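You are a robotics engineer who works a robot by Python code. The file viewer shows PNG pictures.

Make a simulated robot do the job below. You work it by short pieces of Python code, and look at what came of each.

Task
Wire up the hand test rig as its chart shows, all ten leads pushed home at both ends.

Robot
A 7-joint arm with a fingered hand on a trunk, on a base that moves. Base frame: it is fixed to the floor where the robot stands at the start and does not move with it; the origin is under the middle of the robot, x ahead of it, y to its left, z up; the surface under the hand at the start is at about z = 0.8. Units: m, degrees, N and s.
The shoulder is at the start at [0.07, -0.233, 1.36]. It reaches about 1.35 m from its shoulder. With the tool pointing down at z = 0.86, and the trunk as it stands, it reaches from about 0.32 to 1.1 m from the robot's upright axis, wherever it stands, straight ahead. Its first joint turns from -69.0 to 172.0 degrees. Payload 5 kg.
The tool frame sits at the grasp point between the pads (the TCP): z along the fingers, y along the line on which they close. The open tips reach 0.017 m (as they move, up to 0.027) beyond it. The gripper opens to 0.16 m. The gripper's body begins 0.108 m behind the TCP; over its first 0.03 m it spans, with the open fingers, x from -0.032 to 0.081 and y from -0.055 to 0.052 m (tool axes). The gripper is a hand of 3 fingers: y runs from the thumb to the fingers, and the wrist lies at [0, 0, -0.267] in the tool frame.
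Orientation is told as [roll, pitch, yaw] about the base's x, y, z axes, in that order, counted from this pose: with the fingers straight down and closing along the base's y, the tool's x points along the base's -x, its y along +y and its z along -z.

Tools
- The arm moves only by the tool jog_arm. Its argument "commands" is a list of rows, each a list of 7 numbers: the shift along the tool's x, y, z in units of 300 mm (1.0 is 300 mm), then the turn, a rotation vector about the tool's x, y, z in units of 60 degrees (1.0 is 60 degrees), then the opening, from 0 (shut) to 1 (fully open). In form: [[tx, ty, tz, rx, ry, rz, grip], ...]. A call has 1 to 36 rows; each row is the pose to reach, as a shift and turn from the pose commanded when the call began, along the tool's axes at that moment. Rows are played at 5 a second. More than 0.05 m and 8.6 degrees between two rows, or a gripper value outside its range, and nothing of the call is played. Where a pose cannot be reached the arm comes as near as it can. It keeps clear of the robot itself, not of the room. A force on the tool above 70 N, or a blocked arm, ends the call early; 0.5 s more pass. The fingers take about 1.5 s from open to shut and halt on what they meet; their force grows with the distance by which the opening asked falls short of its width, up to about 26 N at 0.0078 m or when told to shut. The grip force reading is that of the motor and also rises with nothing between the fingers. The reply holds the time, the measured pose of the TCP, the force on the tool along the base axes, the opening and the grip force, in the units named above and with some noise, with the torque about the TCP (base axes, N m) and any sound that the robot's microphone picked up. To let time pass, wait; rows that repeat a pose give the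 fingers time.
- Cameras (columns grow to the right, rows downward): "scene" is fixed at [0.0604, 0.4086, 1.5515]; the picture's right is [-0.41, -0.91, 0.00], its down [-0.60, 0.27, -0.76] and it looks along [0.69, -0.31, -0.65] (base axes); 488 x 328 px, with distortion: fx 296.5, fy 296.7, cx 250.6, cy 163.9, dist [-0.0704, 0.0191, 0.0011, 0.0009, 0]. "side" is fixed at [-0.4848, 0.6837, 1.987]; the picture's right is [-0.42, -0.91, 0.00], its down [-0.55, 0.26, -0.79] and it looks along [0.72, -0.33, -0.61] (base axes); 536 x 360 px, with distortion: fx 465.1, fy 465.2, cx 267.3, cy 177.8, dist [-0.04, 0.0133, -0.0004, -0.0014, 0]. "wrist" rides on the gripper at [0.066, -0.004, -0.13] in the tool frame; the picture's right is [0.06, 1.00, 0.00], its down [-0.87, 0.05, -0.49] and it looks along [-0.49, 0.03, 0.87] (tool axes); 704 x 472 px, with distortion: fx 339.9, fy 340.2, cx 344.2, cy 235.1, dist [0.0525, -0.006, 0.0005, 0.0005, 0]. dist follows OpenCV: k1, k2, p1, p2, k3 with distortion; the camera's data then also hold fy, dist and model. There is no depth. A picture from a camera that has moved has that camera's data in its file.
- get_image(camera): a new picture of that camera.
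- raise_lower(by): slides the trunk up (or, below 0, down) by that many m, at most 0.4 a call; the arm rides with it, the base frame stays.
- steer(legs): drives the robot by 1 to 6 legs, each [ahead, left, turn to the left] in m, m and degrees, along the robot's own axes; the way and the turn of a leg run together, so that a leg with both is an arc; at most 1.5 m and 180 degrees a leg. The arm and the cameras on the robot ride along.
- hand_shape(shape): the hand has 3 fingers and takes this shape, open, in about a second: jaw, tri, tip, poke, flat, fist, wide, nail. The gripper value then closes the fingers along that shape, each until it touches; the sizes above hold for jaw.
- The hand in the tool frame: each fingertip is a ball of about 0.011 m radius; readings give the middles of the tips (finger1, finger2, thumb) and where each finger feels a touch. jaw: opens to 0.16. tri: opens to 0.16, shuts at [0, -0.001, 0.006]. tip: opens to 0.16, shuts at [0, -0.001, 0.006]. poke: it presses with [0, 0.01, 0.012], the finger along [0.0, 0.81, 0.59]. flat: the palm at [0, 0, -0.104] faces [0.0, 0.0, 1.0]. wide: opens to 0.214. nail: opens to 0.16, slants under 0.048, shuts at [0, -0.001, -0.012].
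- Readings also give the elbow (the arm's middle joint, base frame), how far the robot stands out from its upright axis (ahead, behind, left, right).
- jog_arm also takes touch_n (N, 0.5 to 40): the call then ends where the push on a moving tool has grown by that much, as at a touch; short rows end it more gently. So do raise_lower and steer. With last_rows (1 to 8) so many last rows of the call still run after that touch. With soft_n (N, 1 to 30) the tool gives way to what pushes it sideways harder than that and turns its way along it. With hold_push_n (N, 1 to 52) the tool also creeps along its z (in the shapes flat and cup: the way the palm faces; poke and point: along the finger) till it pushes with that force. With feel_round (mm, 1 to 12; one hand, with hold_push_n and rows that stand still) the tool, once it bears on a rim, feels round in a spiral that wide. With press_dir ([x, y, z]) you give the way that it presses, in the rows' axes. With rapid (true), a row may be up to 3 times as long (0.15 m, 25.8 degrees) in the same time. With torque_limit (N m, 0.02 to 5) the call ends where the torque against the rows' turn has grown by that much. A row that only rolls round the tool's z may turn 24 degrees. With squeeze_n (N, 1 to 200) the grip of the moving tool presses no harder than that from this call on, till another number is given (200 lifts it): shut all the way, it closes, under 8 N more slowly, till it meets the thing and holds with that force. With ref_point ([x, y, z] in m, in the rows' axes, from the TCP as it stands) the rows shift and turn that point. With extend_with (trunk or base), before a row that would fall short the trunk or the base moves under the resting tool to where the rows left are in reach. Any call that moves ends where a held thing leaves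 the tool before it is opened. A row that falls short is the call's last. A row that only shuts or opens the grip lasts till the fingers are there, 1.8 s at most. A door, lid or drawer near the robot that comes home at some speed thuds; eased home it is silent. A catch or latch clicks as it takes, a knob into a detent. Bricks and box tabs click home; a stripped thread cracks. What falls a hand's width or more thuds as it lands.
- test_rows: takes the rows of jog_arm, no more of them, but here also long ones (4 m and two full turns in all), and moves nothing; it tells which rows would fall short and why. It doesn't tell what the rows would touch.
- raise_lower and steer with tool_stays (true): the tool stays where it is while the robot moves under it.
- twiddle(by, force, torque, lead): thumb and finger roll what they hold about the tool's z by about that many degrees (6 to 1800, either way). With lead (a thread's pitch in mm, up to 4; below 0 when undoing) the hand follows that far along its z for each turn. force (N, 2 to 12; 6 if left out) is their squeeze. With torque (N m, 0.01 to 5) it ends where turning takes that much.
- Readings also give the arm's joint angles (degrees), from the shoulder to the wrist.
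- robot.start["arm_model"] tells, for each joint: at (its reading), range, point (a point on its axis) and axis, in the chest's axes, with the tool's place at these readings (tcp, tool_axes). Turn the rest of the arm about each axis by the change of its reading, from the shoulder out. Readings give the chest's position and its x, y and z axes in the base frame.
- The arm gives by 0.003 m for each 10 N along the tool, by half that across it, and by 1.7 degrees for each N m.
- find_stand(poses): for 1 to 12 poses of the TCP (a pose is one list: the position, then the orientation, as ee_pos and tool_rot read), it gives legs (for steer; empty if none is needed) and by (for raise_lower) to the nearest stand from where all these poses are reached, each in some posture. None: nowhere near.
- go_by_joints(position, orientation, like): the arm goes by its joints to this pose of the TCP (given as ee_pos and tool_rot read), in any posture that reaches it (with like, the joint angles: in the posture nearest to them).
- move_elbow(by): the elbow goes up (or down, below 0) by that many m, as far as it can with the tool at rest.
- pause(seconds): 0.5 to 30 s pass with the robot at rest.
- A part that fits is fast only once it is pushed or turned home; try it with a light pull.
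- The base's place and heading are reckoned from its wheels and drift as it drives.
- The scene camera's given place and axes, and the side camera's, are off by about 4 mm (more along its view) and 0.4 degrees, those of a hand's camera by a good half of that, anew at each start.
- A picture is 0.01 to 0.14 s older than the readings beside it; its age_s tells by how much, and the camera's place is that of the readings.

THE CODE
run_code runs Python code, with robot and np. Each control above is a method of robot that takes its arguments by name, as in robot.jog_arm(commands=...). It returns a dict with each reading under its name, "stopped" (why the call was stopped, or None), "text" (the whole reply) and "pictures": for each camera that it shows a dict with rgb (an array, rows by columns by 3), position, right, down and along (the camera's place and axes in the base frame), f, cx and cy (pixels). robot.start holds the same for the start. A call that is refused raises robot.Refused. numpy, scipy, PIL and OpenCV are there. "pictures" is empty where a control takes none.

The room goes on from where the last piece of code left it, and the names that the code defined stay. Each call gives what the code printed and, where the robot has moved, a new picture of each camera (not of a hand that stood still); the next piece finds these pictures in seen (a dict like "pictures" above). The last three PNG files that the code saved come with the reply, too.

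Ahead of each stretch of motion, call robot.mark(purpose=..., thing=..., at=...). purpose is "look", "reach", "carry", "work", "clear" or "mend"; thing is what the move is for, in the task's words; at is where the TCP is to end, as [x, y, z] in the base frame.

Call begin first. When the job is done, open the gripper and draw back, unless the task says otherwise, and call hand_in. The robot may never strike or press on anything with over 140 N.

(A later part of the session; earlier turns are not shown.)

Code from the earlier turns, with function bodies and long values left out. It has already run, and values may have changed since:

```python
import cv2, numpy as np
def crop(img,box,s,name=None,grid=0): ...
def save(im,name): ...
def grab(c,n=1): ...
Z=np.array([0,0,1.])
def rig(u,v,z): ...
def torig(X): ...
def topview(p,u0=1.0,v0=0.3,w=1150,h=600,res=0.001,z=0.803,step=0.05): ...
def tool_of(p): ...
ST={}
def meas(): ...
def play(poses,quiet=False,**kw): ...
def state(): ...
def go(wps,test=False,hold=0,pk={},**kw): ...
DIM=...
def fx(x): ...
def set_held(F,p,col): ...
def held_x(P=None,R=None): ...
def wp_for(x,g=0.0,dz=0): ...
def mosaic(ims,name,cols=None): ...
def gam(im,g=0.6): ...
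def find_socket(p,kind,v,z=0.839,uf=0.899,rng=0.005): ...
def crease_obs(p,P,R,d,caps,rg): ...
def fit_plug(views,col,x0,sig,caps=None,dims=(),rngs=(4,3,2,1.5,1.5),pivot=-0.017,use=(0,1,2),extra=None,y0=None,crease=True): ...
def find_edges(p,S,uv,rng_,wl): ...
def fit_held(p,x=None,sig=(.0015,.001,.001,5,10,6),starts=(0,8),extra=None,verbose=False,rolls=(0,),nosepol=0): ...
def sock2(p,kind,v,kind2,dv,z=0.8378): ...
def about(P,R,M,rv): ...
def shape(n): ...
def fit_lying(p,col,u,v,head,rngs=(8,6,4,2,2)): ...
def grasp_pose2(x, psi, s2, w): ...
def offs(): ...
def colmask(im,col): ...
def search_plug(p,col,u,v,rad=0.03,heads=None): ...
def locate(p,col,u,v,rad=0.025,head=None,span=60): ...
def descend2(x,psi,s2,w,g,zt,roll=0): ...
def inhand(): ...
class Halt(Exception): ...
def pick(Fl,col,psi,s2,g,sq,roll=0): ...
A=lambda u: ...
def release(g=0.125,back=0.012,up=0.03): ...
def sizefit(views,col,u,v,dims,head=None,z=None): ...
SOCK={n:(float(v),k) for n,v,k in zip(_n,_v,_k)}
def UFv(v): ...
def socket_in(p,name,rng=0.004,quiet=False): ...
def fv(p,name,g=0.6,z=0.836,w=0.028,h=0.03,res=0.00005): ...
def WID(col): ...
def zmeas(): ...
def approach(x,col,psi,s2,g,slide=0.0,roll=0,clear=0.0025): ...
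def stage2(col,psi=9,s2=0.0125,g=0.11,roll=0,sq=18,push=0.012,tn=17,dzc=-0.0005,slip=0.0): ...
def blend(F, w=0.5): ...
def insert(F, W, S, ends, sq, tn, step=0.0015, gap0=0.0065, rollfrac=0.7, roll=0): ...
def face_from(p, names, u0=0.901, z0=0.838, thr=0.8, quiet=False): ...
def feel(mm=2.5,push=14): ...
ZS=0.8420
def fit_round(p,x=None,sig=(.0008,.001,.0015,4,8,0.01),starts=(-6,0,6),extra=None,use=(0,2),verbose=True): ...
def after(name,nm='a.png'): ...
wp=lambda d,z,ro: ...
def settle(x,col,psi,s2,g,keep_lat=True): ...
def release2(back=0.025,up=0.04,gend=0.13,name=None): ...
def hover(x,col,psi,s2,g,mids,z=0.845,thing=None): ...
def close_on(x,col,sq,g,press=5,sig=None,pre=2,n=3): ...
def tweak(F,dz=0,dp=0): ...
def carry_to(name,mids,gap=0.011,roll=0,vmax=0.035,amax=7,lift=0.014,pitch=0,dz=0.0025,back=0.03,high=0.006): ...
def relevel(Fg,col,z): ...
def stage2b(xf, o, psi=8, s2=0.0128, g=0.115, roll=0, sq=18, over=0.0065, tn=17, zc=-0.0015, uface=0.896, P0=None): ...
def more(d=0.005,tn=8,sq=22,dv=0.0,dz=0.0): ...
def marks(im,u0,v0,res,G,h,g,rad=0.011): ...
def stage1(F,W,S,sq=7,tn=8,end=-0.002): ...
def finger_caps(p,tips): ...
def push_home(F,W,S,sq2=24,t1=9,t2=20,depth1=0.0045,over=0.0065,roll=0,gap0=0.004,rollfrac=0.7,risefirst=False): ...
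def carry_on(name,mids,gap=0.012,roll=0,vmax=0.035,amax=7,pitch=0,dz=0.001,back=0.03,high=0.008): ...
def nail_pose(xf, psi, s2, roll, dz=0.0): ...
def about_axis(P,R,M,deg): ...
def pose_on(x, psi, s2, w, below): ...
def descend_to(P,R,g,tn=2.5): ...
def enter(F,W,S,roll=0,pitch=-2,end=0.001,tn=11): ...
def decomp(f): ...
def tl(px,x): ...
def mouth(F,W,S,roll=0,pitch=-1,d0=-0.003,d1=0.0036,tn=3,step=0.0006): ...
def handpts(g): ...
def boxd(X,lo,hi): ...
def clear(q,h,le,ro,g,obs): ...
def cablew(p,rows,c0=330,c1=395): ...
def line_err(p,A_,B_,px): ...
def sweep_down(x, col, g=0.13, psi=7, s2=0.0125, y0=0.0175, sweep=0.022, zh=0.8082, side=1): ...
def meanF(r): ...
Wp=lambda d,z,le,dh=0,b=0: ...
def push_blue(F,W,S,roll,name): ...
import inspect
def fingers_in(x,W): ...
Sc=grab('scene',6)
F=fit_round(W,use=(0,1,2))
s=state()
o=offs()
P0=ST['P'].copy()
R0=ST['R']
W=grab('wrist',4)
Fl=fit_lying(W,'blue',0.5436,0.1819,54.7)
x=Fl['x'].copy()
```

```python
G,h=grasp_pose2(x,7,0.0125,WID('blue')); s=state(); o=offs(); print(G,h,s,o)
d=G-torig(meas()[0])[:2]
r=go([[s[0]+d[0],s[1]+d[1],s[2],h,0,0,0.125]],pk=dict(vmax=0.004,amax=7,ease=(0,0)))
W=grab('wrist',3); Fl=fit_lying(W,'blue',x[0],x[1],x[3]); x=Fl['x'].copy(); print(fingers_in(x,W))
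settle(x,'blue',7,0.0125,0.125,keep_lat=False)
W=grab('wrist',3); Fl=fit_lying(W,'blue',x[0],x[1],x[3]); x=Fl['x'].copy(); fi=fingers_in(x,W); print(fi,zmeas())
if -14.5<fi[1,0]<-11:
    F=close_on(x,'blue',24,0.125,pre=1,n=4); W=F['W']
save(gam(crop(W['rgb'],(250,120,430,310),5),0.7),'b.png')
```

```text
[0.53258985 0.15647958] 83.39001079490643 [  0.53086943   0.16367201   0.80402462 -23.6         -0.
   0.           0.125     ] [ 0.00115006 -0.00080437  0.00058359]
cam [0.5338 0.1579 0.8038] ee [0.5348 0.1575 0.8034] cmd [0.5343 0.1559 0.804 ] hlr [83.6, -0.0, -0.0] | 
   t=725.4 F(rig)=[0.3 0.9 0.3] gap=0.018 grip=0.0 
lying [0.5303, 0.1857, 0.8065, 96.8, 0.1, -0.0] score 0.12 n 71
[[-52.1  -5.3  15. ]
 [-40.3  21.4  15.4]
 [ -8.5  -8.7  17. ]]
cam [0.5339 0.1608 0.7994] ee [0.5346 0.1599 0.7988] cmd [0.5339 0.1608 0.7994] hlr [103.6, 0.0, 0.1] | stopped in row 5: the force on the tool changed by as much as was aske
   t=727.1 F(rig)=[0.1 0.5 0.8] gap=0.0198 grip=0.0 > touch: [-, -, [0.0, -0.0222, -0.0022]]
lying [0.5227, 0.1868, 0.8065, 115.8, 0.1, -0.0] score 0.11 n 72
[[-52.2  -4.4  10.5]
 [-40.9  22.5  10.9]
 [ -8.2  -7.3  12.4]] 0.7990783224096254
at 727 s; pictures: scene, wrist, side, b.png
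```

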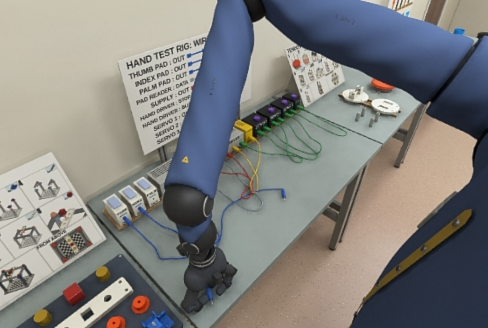

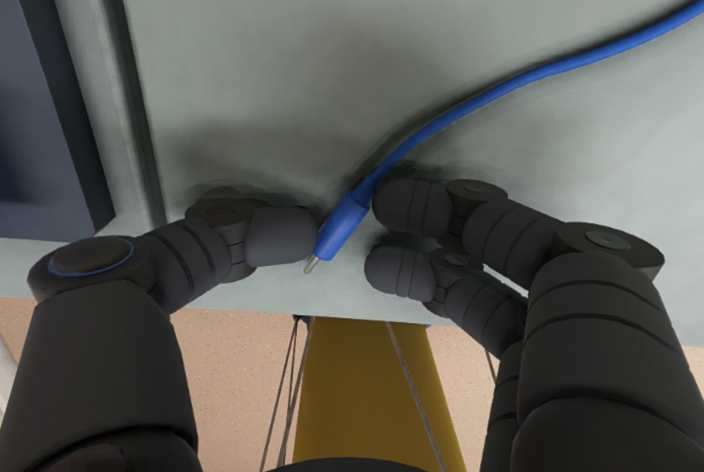

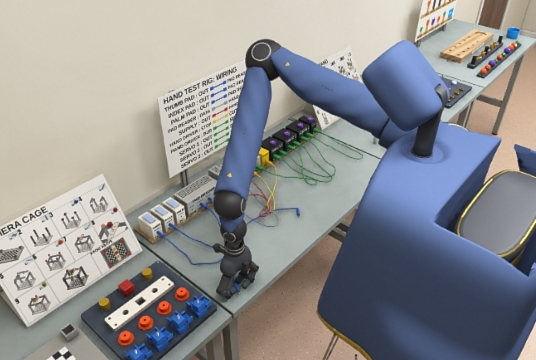

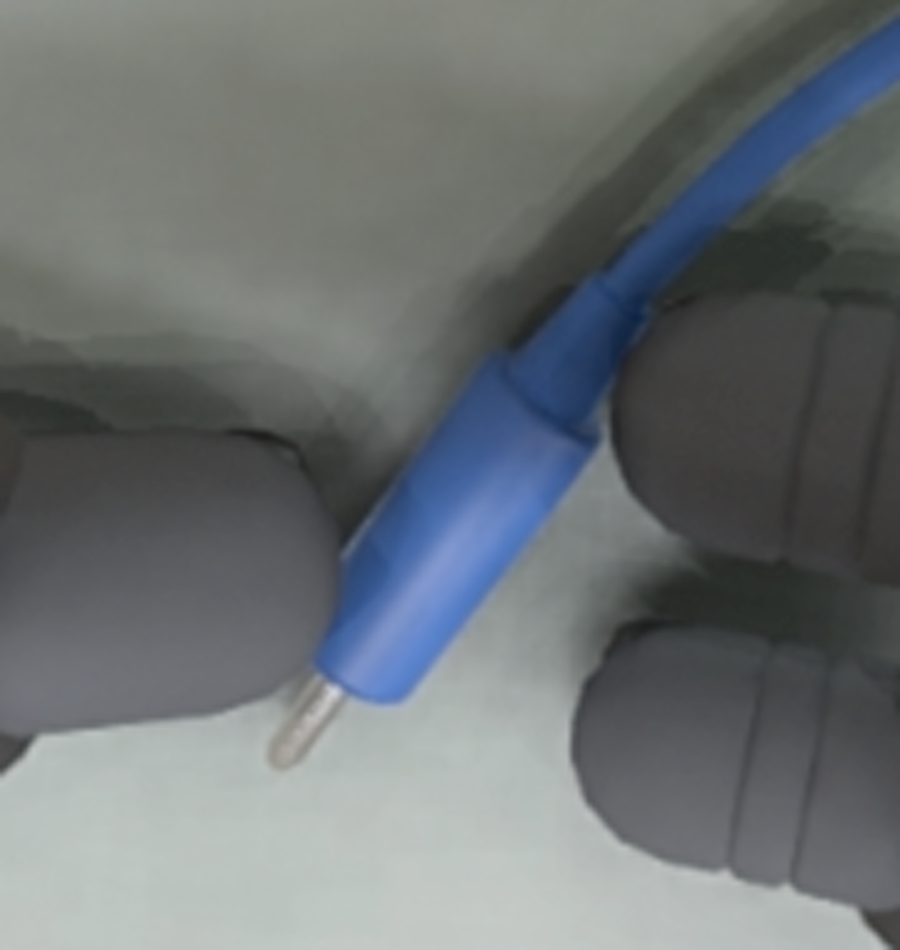

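```python
import types, dis
R0=np.diag([-1.,1.,-1.])
used={}
def walk(co,name):
    for ins in dis.get_instructions(co):
        if ins.opname=='LOAD_GLOBAL': used.setdefault(ins.argval,set()).add(name)
    for c_ in co.co_consts:
        if isinstance(c_,types.CodeType): walk(c_,name)
for n_,v_ in list(globals().items()):
    if isinstance(v_,types.FunctionType) and v_.__globals__ is globals(): walk(v_.__code__,n_)
for n_,w_ in used.items():
    v_=globals().get(n_,None)
    if v_ is not None and not callable(v_) and not isinstance(v_,types.ModuleType): print(n_,type(v_).__name__,sorted(w_)[:6])
print(state(), ST['r']['tool_rot'])
W=grab('wrist',4); Fl=locate(W,'blue',0.515,0.172,0.02,145,30); x=Fl['x'].copy(); print(fingers_in(x,W))
```

```text
robot Robot ['carry_to', 'enter', 'fk', 'go', 'grab', 'hover']
U ndarray ['about_axis', 'enter', 'feel', 'more', 'mouth', 'nail_pose']
V ndarray ['faceview', 'find_socket', 'more', 'push_blue', 'rig', 'search_plug']
Z ndarray ['faceview', 'find_socket', 'more', 'push_blue', 'release', 'release2']
RG ndarray ['Rplug', 'descend_to', 'hlr', 'pose_x', 'stage2', 'stage2b']
R0 ndarray ['Rhl', 'Rtool', 'hlr', 'pose_on', 'rpy_of']
th float64 ['Rhl']
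AM dict ['fk']
rng ndarray ['ik', 'ik2']
mid ndarray ['ik2']
half ndarray ['ik2']
MR ndarray ['tool_of', 'toolcam']
MP ndarray ['tool_of', 'toolcam']
ST dict ['aim', 'approach', 'close_on', 'descend', 'descend2', 'enter']
LOG list ['play', 'show']
SH dict ['approach', 'finger_caps', 'hover', 'marks', 'pick', 'settle']
CDIR dict ['find_edges']
CUR dict ['close_on', 'crease_obs', 'find_edges', 'fit_held', 'fit_lying', 'fit_round']
DIM dict ['WID', 'carry_on', 'carry_to', 'close_on', 'fit_lying', 'fit_plug']
HELD dict ['carry_on', 'carry_to', 'fit_held', 'fit_round', 'held_x', 'inhand']
EE ndarray ['offs', 'socket_in']
SOCK dict ['carry_on', 'carry_to', 'face_from', 'fv', 'socket_in']
ZS float ['carry_on', 'carry_to', 'socket_in']
F34 dict ['A']
W34 dict ['A']
S ndarray ['A']
UFP list ['UFv']
B ndarray ['Wp']
l ndarray ['Wp', 'wp']
f ndarray ['Wp']
o ndarray ['Wp']
h float64 ['Wp', 'wp']
g float ['Wp', 'wp']
G ndarray ['wp']
zt float64 ['wp']
Rt ndarray ['tl']
W dict ['tl']
C ndarray ['tl']
used dict ['walk']
[ 5.33856390e-01  1.60800682e-01  7.99356645e-01  1.82130000e+02
  3.10000000e-01 -2.00000000e-02  1.25000000e-01] [-0.1, -0.4, -154.3]
search [  1.177   0.52    0.17  155.   ]
lying [0.5216, 0.1692, 0.8061, 153.0, -1.3, 0.0] score 0.70 n 135
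[[-37.3  12.   10.5]
 [-12.   26.5  10.9]
 [ -4.  -17.   12.4]]
at 727 s; pictures: none, as the robot has not moved
```

```python
Gq,hq=grasp_pose2(x,7,0.0125,WID('blue')); s=state(); hq+=360*np.round((s[3]-hq)/360); dq=Gq-torig(meas()[0])[:2]; print(Gq,hq,s,dq)
assert abs(hq-s[3])<30
r=go([[s[0]+0.15*dq[0],s[1]+0.15*dq[1],s[2]+0.002,s[3]+0.15*(hq-s[3]),0,0,0.125],[s[0]+dq[0],s[1]+dq[1],s[2]+0.003,hq,0,0,0.125]],pk=dict(vmax=0.004,amax=6,ease=(0,0)))
W=grab('wrist',3); Fl=fit_lying(W,'blue',x[0],x[1],x[3]); print(fingers_in(Fl['x'],W))
if Fl['score']>0.5:
    x=Fl['x'].copy()
    settle(x,'blue',7,0.0125,0.125,keep_lat=False)
    W=grab('wrist',3); Fl=fit_lying(W,'blue',x[0],x[1],x[3]); x=Fl['x'].copy(); fi=fingers_in(x,W); print(fi,zmeas())
    if -14.5<fi[1,0]<-11 and Fl['score']>0.5:
        F=close_on(x,'blue',24,0.125,pre=1,n=4); W=F['W']
save(gam(crop(W['rgb'],(250,120,430,310),5),0.7),'b.png')
```

```text
[0.54484047 0.15833495] 160.03900200281845 [ 5.33856390e-01  1.60800682e-01  7.99356645e-01  1.82130000e+02
  3.10000000e-01 -2.00000000e-02  1.25000000e-01] [ 0.01098408 -0.00246573]
cam [0.5444 0.1565 0.8015] ee [0.547  0.1582 0.8022] cmd [0.5448 0.1583 0.8024] hlr [160.2, -0.2, 0.1] | 
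   t=728.3 F(rig)=[-0.8 -0.4  0.6] gap=0.02 grip=0.0 
lying [0.5282, 0.1705, 0.806, 134.3, -1.3, 0.0] score 0.77 n 148
[[-43.3   9.5  12.8]
 [-17.2  22.7  13. ]
 [-11.5 -21.1  14.5]]
cam [0.5488 0.1549 0.7992] ee [0.5477 0.1534 0.7979] cmd [0.5488 0.1549 0.7992] hlr [141.9, -0.0, -0.2] | stopped in row 5: the force on the tool changed by as much as was aske
   t=730.1 F(rig)=[0.1 0.1 0. ] gap=0.02 grip=0.1 > touch: [-, -, [0.001, -0.022, -0.0009]]
lying [0.53, 0.1723, 0.8062, 130.9, -1.0, -0.0] score 0.77 n 155
[[-43.8  13.9  10.3]
 [-15.2  19.8  10.6]
 [-21.1 -24.   12.2]] 0.7985262592847144
at 730 s; pictures: scene, wrist, side, b.png
```

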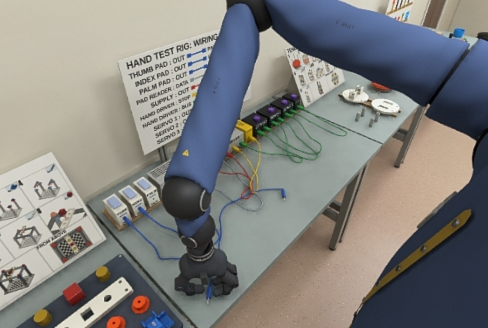

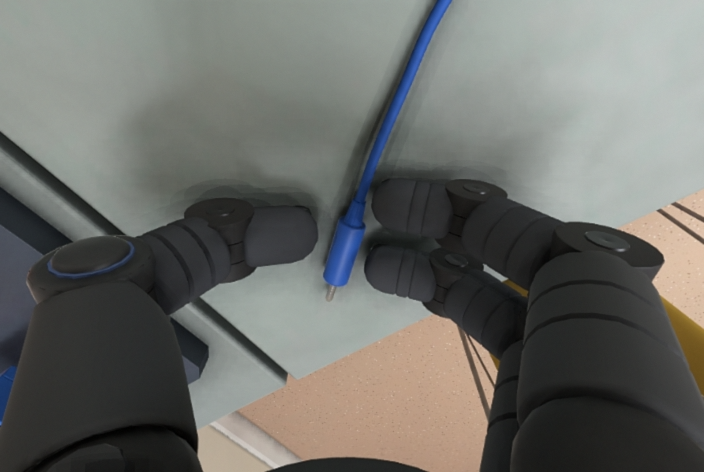

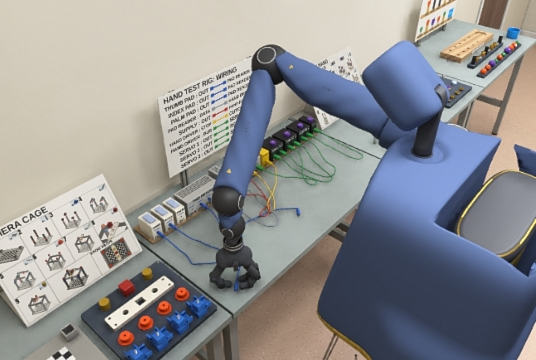

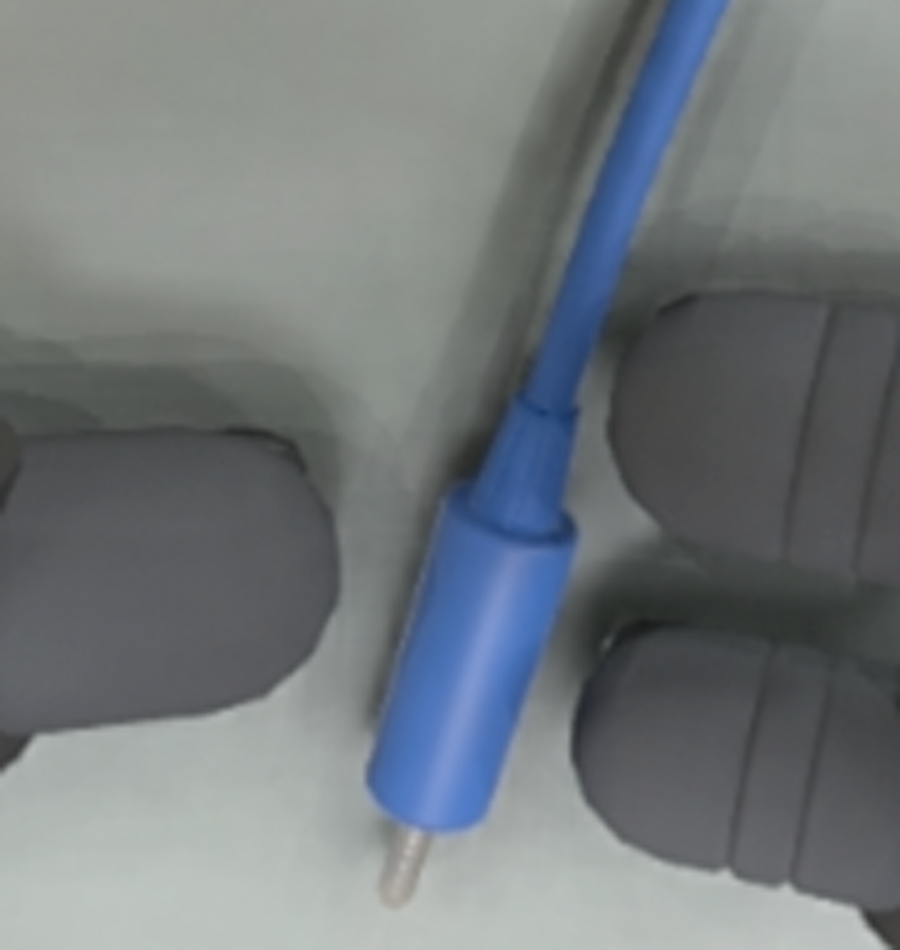

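```python
xg=x.copy(); tq=np.radians(x[3]); xg[:2]+=-0.002*np.array([-np.sin(tq),np.cos(tq)]); xg[3]+=3; xg[2]+=0.002
F=close_on(xg,'blue',24,0.125,pre=1,n=4); W=F['W']
save(gam(crop(W['rgb'],(250,120,430,310),5),0.7),'b.png')
```

```text
cam [0.5477 0.1542 0.7985] ee [0.5488 0.1544 0.797 ] cmd [0.5477 0.1542 0.7985] hlr [141.9, 0.0, -0.0] | 
   t=732.0 F(rig)=[-0.8 -0.6  5. ] gap=0.0043 grip=6.8 > mean force: [0.0, -0.26, 3.53] > touch: [[0.0138, 0.0035, -0.0087], [-0.0142, 0.0043, -0.0094], [-0.0013, -0.0059, -0.0099]]
grasped [0.5302, 0.1713, 0.8076, 136.6, -3.4, -0.0] score 0.73 [[-41.0, 9.4, 0.0], [-10.1, 13.9, 2.0], [-23.0, -12.6, 3.3]]
at 732 s; pictures: scene, wrist, side, b.png
```

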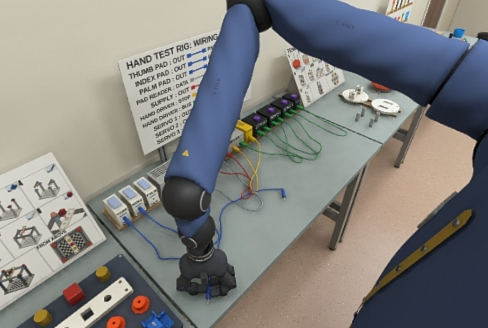

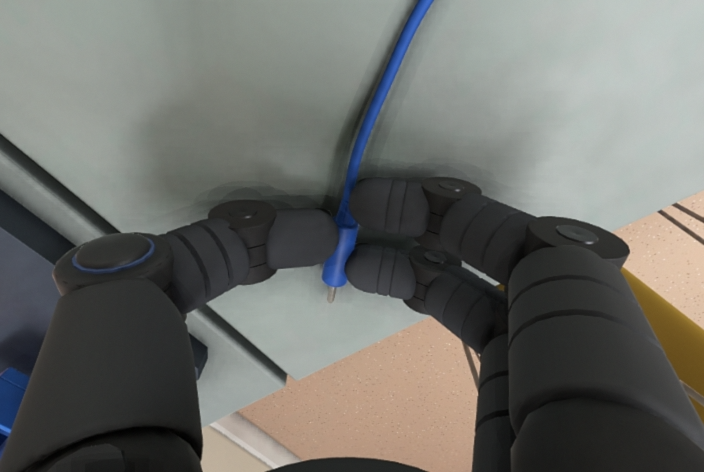

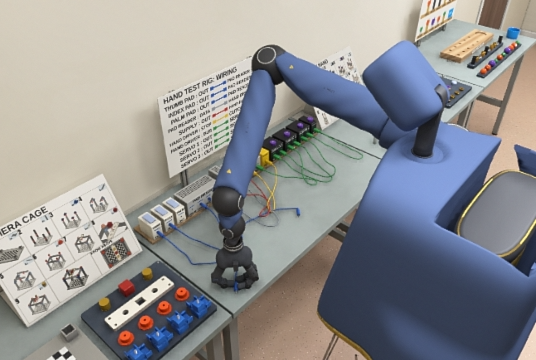

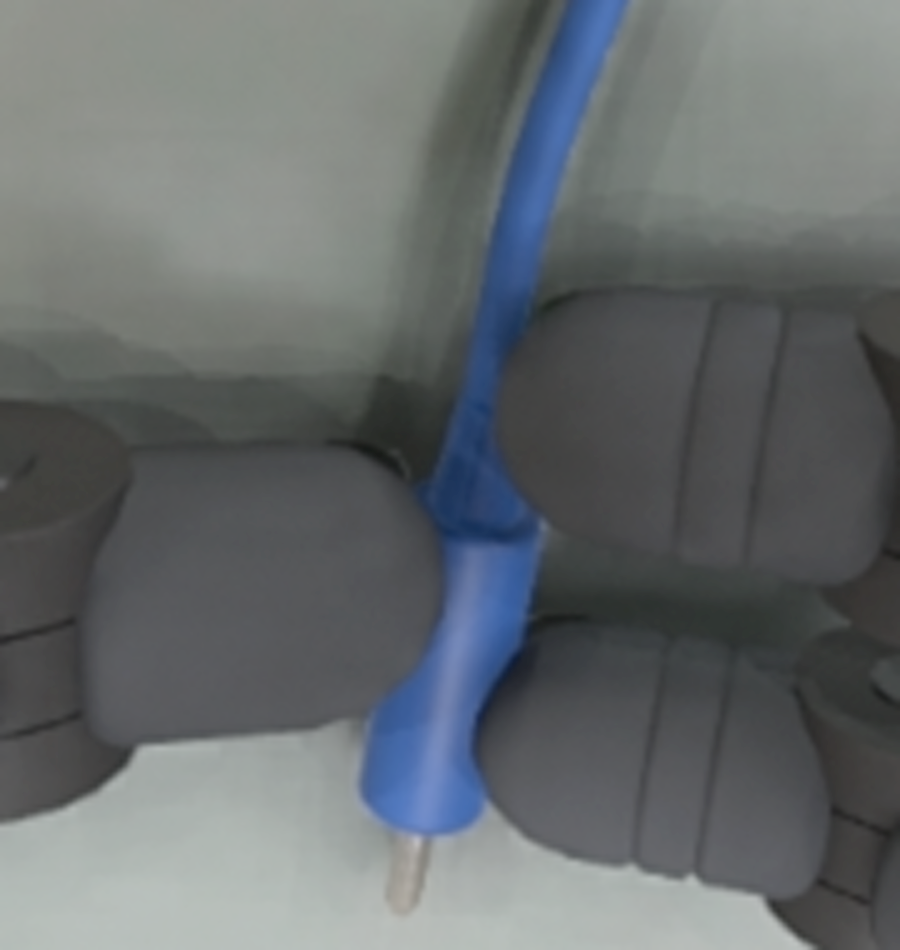

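```python
robot.mark(purpose='carry',thing='last blue lead, drawn out from under the other leads',at=[float(a) for a in rig(0.495,0.27,1.02)])
s=state(); s[6]=0; up=list(s); up[2]+=0.014
go([up],pk=dict(vmax=0.008,ease=(0,0)),quiet=True)
r=go([[0.54,0.175,0.86,132,0,0,0],[0.52,0.215,0.93,120,0,0,0],[0.495,0.27,1.02,110,0,0,0]],pk=dict(vmax=0.010,ease=(0,1)),touch_n=3.5)
Sc=grab('scene',6); Sd=grab('side',6); W=grab('wrist',3)
save(crop(Sc['rgb'],(150,120,350,260),6),'a.png'); save(crop(Sd['rgb'],(200,140,340,260),8),'b.png')
```

```text
cam [0.4939 0.2686 1.0187] ee [0.4953 0.2705 1.0197] cmd [0.495 0.27  1.02 ] hlr [110.1, 0.1, -0.3] | 
   t=743.2 F(rig)=[-0.1 -0.1  0. ] gap=0.0007 grip=23.9 > touch: [[0.0113, 0.0021, -0.003], [-0.0129, 0.0043, -0.0063], [-0.0045, -0.0063, -0.0038]]
at 744 s; pictures: scene, wrist, side, a.png, b.png
```

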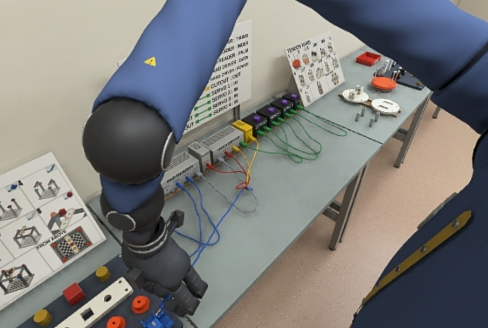

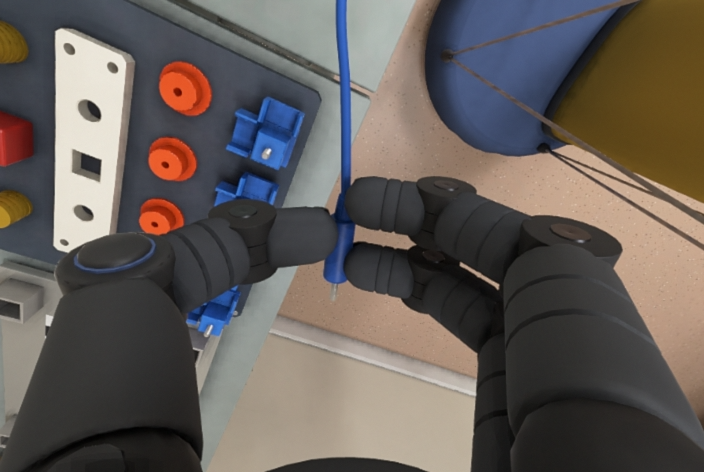

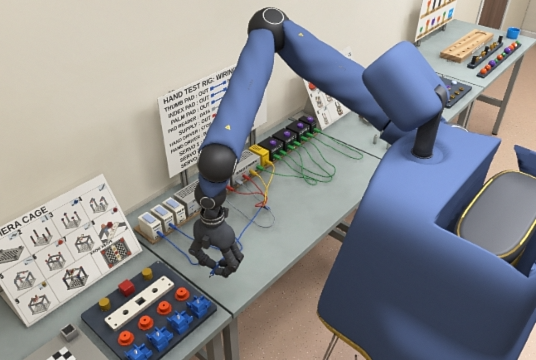

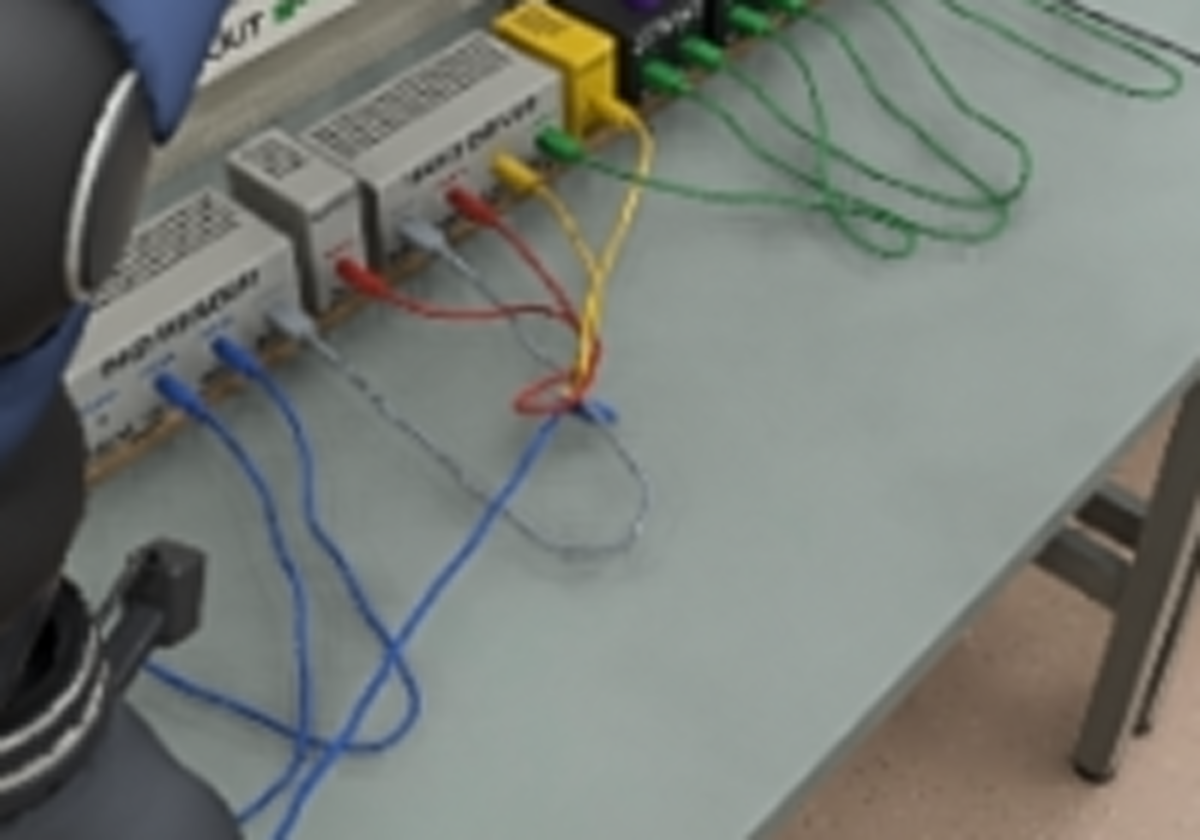

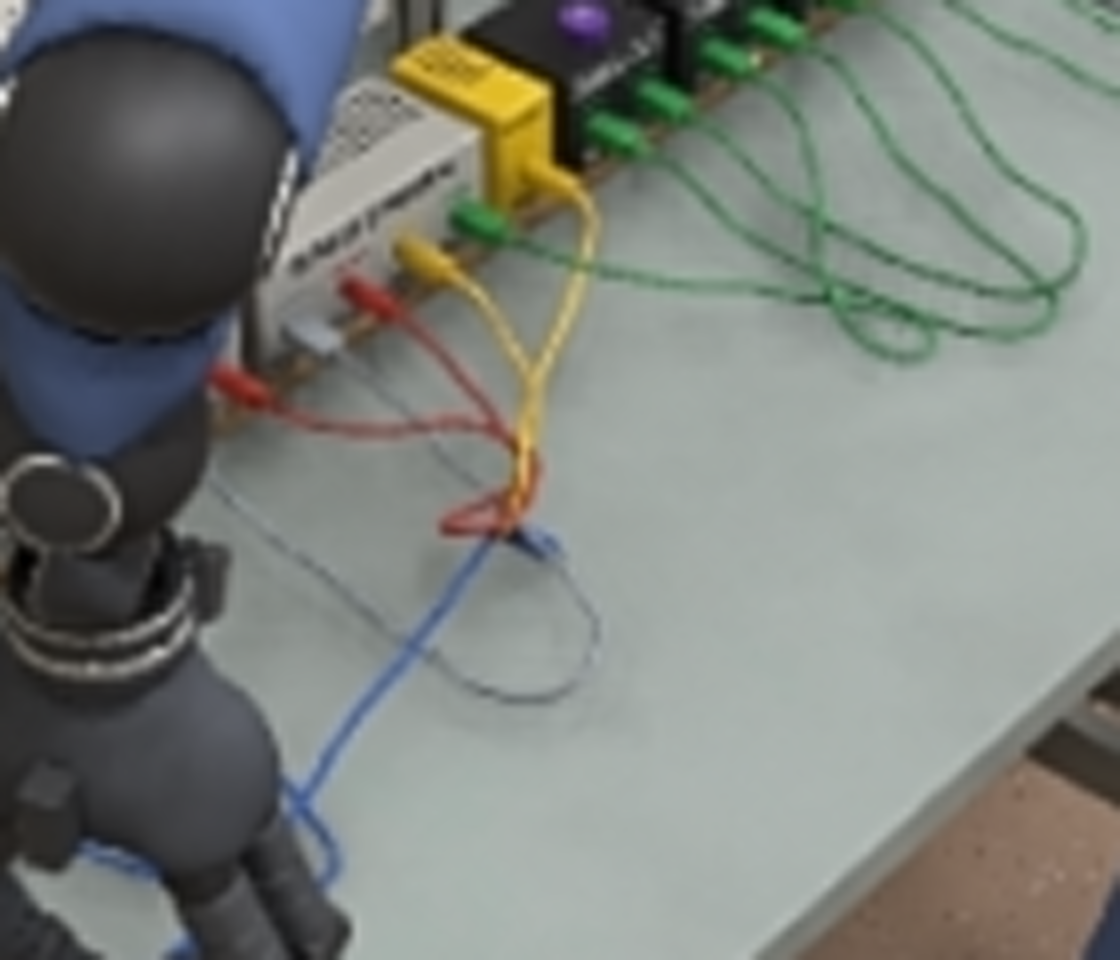

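```python
robot.mark(purpose='carry',thing='last blue lead, drawn out from under the other leads',at=[float(a) for a in rig(0.475,0.345,1.06)])
r=go([[0.475,0.345,1.06,110,0,0,0]],pk=dict(vmax=0.003,ease=(0,0)),touch_n=2.5)
Sc=grab('scene',6); Sd=grab('side',6); W=grab('wrist',3)
save(crop(Sc['rgb'],(150,120,350,260),6),'a.png'); save(crop(Sd['rgb'],(200,140,340,260),8),'b.png')
```

```text
cam [0.4913 0.2887 1.0292] ee [0.4906 0.2883 1.0296] cmd [0.4913 0.2887 1.0292] hlr [109.6, -0.3, -0.5] | stopped in row 10: the force on the tool changed by as much as was ask
   t=746.0 F(rig)=[ 1.7 -3.  -0.3] gap=0.0007 grip=23.8 > touch: [[0.0093, 0.0014, -0.0028], [-0.0127, 0.0036, -0.0058], [-0.0037, -0.0068, -0.0044]]
at 746 s; pictures: scene, wrist, side, a.png, b.png
```

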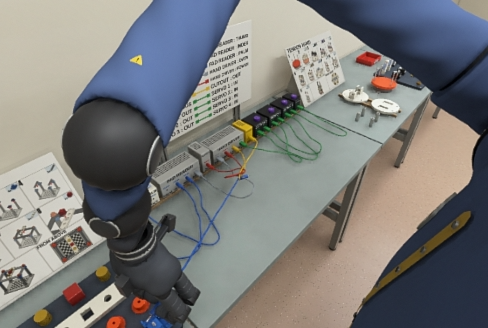

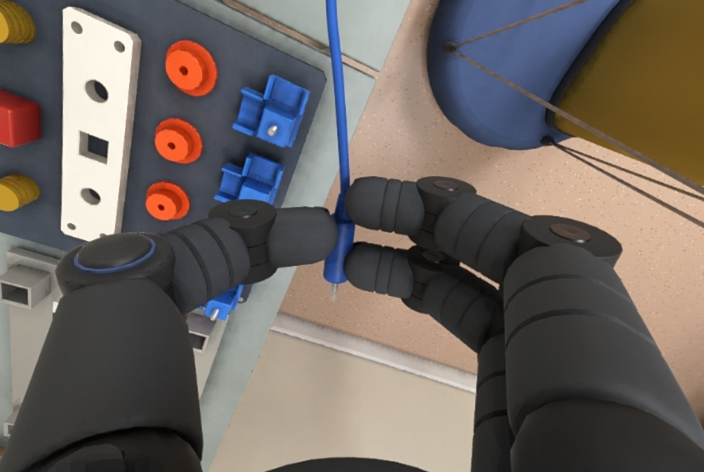

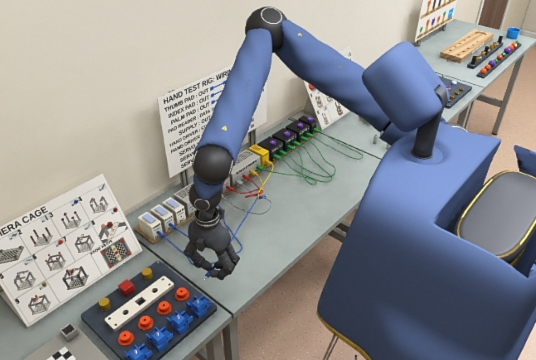

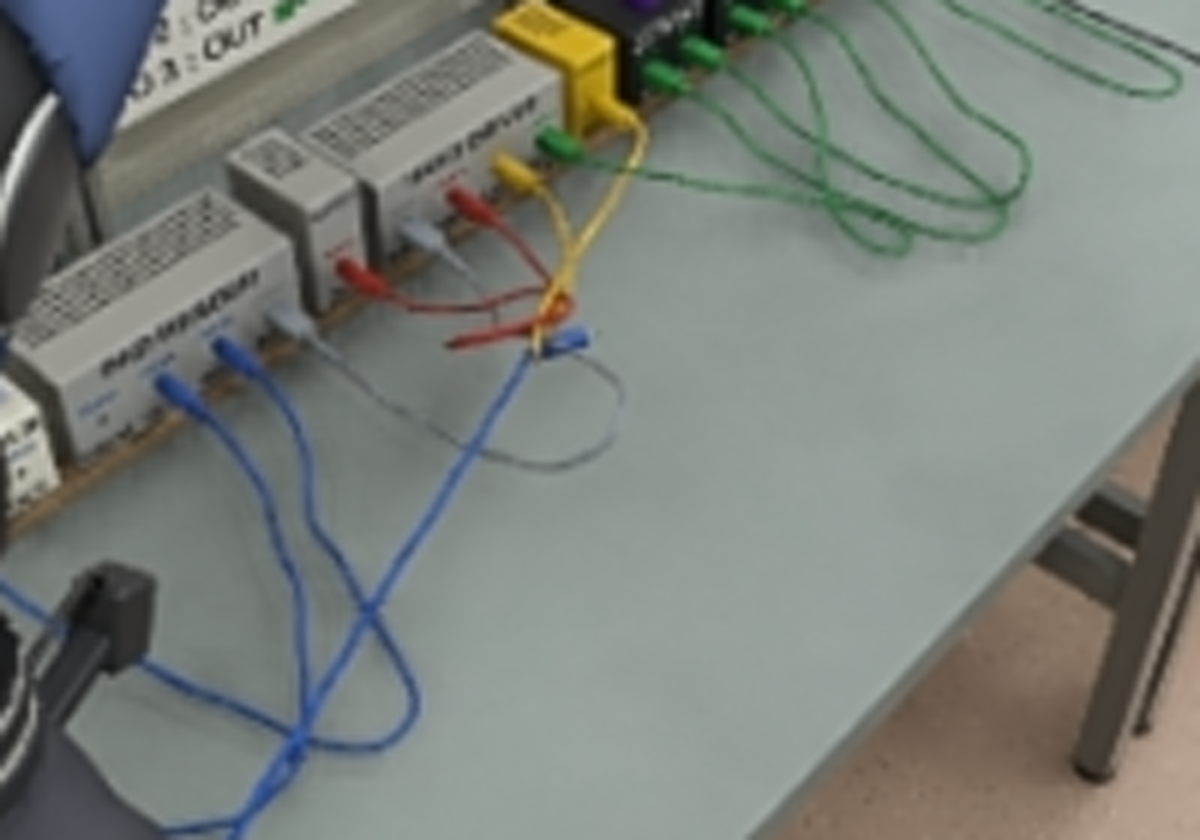

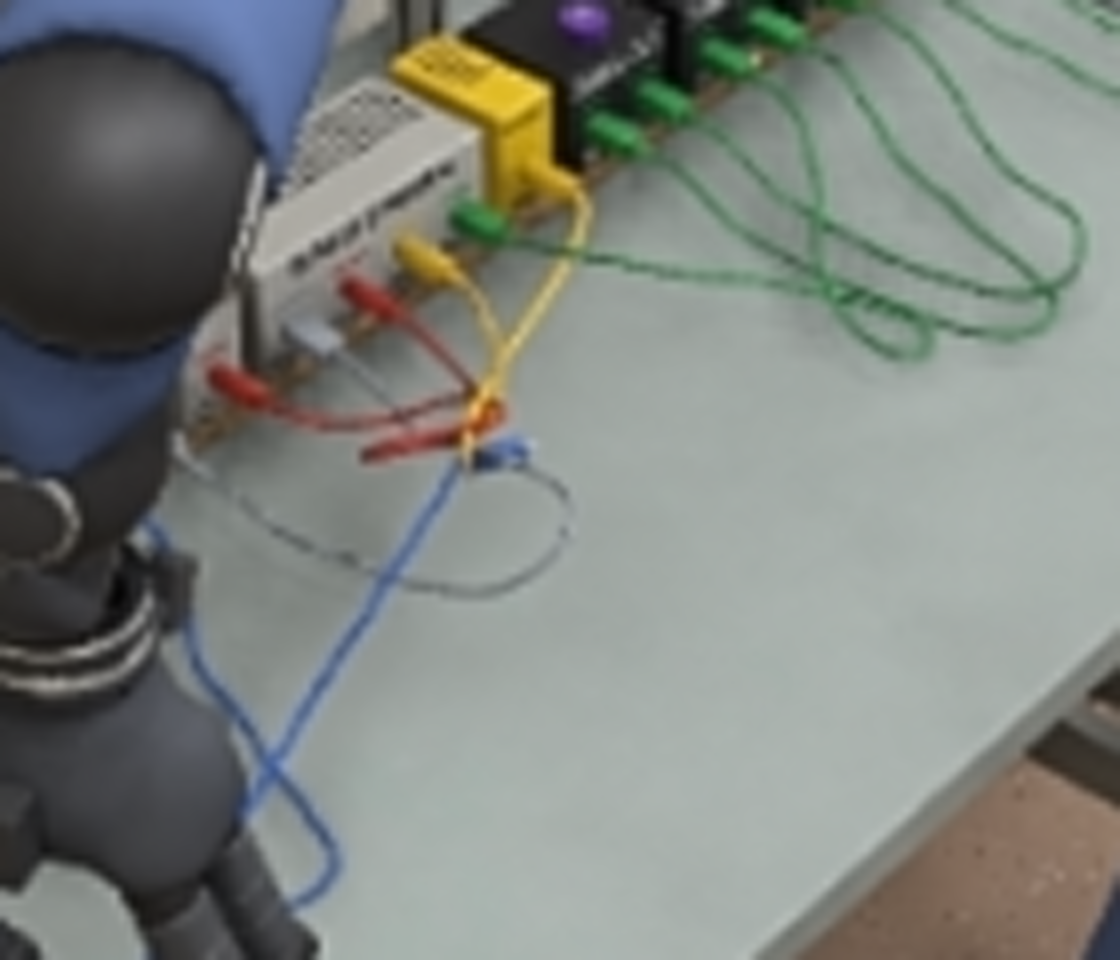

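```python
r=robot.pause(seconds=3); print(r['text'][:400])
Sc=grab('scene',16); Sd=grab('side',16); W=grab('wrist',3)
save(crop(Sc['rgb'],(215,140,275,200),16),'a.png'); save(crop(Sd['rgb'],(235,165,290,220),16),'b.png')
print(SOCK)
```

```text
time_s: 749.0
ee_pos: [0.3348, 0.4587, 1.0275]
tool_rot: [-0.5, 0.3, 133.2]
ft_force: [2.6, -1.7, -1.3]
mean force: [2.34, -1.87, -1.12]
torque: [0.01, 0.02, -0.02]
finger_gap: 0.0007
grasp_force: 23.4
shape: nail
fingertips: [[0.0155, 0.0102, -0.0114], [-0.0143, 0.0109, -0.0108], [0.0002, -0.0137, -0.0128]]
touch: [[0.0105, 0.0014, -0.003], [-0.0133, 0.004, -0.0061], [-0.0039, -0.0059, -0.0036]]

{'S4in': (-0.729, 'frame'), 'S3out': (-0.6749999999999999, 'frame'), 'S3in': (-0.633, 'frame'), 'S1out': (-0.579, 'frame'), 'S1in': (-0.5369999999999999, 'frame'), 'S2out': (-0.483, 'frame'), 'S2in': (-0.441, 'frame'), 'cutout': (-0.38699999999999996, 'yellow'), 'bus': (-0.33299999999999996, 'green'), 'stop': (-0.291, 'yellow'), 'power': (-0.249, 'red'), 'dataD': (-0.20699999999999996, 'grey'), 'supply': (-0.15300000000000002, 'red'), 'dataR': (-0.09899999999999998, 'grey'), 'index': (-0.05699999999999994, 'blue'), 'thumb': (-0.015000000000000013, 'blue'), 'palm': (0.027000000000000024, 'blue'), 'palmpad': (0.08100000000000007, 'blue'), 'indexpad': (0.135, 'blue'), 'thumbpad': (0.18900000000000006, 'blue')}
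at 749 s; pictures: scene, wrist, side, a.png, b.png
```

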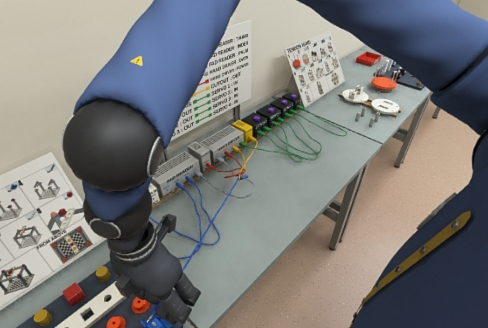

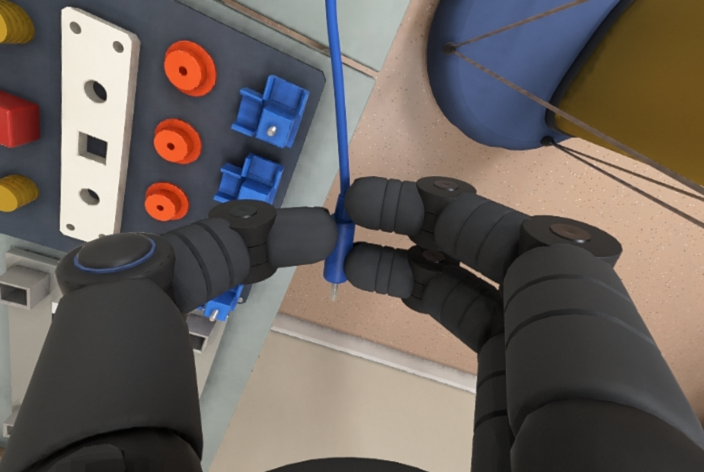

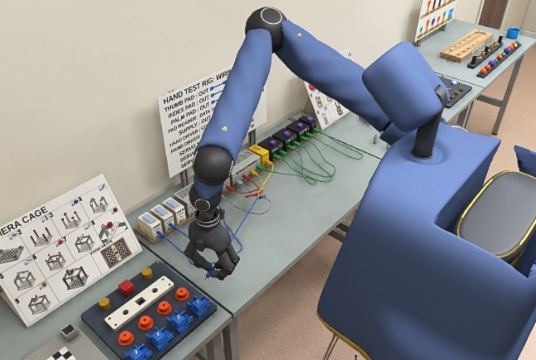

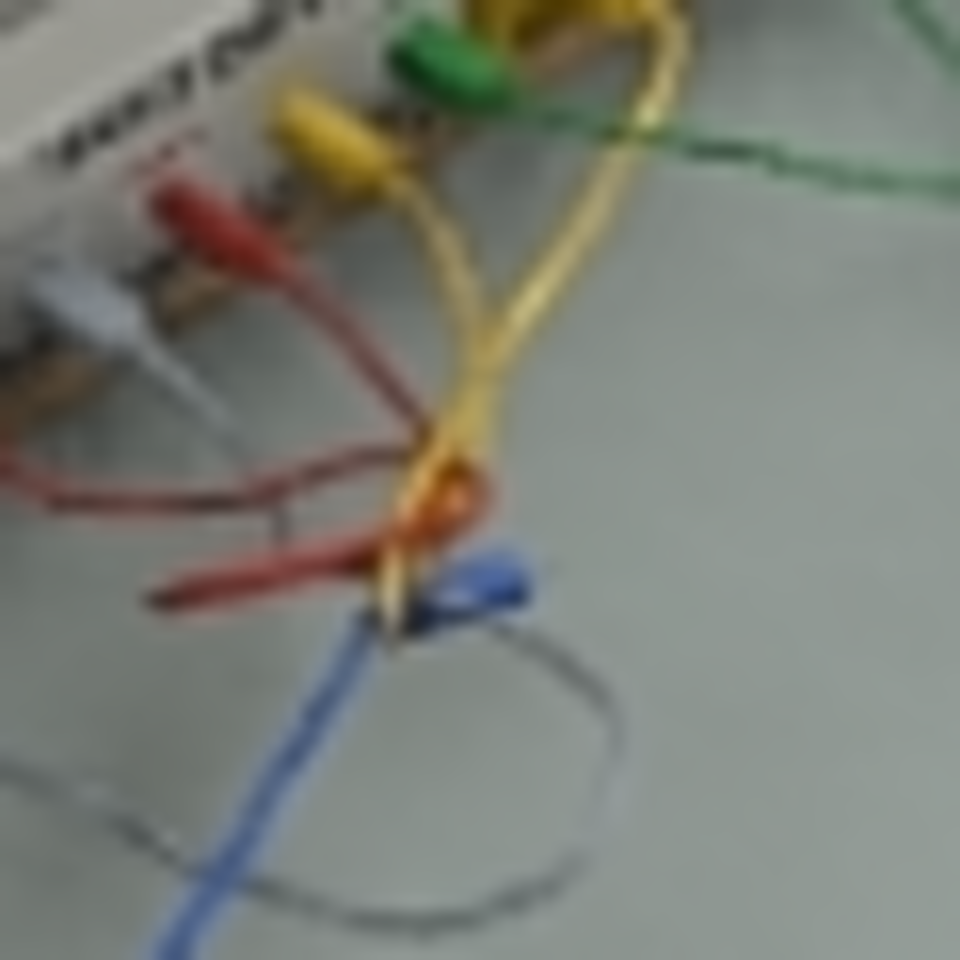

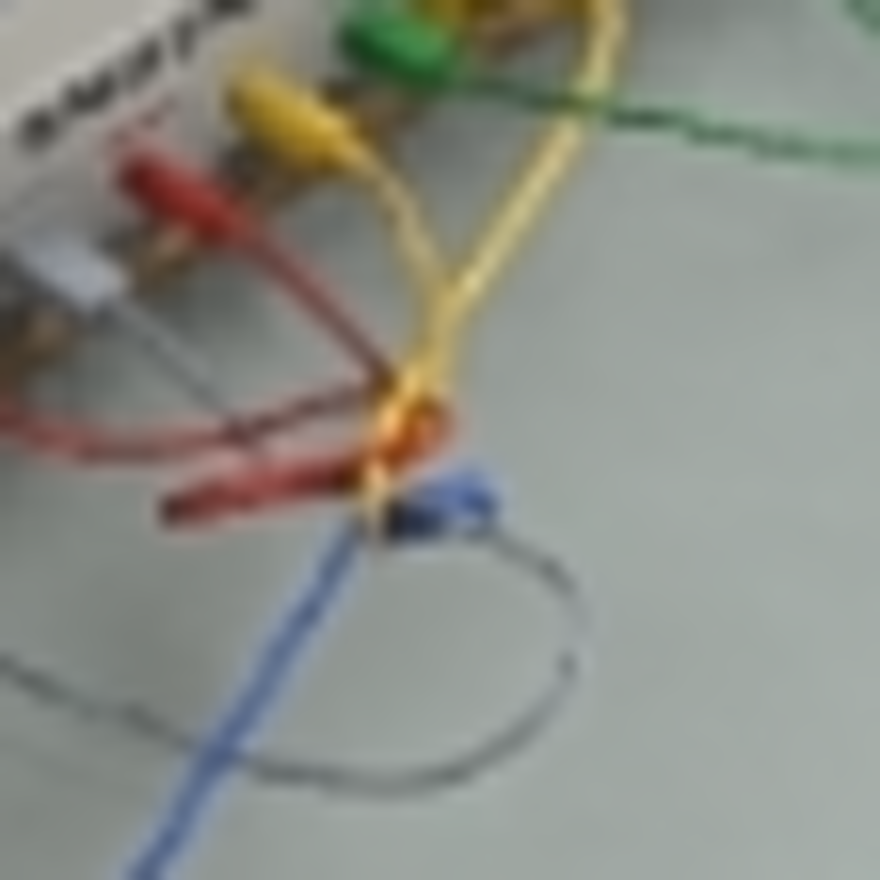

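```python
F=fit_round(W,use=(0,1,2)); set_held(F,W,'blue'); print(inhand())
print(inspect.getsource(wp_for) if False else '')
v_=SOCK['palm'][0]
w_=wp_for([UFv(v_)-DIM['blue']['nL']-0.008,v_,ZS,0,-2.5,-14]); w0_=list(w_); w0_[0]-=0.035; w0_[2]+=0.012
print(w_,w0_)
robot.mark(purpose='carry',thing='blue lead plug to its socket (pad reader, palm)',at=[float(a) for a in rig(*w_[:3])])
go([[0.505,0.25,1.0,104,0,0,0]],pk=dict(vmax=0.012,ease=(0,0)),quiet=True)
r=go([[0.58,0.16,0.935,65,0,0,0],[0.73,0.05,0.875,15,0,-6,0],w0_,w_],pk=dict(vmax=0.03,amax=7,ease=(0,3)))
W=grab('wrist',5); Sc=grab('scene',6); Sd=grab('side',6)
F=fit_round(W,use=(0,1,2)); S,c=socket_in(W,'palm'); print(S,c, fx(held_x(*tool_of(W))))
mosaic([gam(crop(W['rgb'],(285,195,395,335),6),0.6),fv(W,'palm',w=0.04,h=0.033,z=0.84)],'a.png',2)
save(crop(Sc['rgb'],(150,120,350,260),6),'b.png')
```

```text
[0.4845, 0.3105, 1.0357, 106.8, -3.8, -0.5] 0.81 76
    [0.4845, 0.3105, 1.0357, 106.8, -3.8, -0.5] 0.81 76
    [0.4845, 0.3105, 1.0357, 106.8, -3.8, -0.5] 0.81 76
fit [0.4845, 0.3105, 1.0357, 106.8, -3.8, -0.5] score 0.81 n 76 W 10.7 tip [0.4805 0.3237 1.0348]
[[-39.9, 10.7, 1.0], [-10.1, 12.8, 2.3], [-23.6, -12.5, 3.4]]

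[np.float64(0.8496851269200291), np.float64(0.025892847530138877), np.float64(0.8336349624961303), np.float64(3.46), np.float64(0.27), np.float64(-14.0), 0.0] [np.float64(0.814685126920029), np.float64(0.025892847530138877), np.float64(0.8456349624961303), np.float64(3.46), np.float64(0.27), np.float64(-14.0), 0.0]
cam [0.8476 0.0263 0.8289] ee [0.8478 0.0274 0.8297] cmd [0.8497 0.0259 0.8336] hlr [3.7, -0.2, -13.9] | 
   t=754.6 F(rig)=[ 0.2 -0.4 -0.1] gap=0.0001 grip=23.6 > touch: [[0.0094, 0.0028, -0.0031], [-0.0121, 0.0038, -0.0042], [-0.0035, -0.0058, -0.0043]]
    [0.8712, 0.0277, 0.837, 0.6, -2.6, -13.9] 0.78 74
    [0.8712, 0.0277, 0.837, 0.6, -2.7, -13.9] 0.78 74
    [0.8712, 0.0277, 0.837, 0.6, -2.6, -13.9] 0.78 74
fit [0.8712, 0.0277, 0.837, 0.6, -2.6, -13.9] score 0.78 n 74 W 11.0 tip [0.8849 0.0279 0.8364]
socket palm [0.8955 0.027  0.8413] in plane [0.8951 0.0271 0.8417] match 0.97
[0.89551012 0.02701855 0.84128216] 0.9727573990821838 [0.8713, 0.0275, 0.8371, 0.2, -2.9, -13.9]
at 755 s; pictures: scene, wrist, side, a.png, b.png
```

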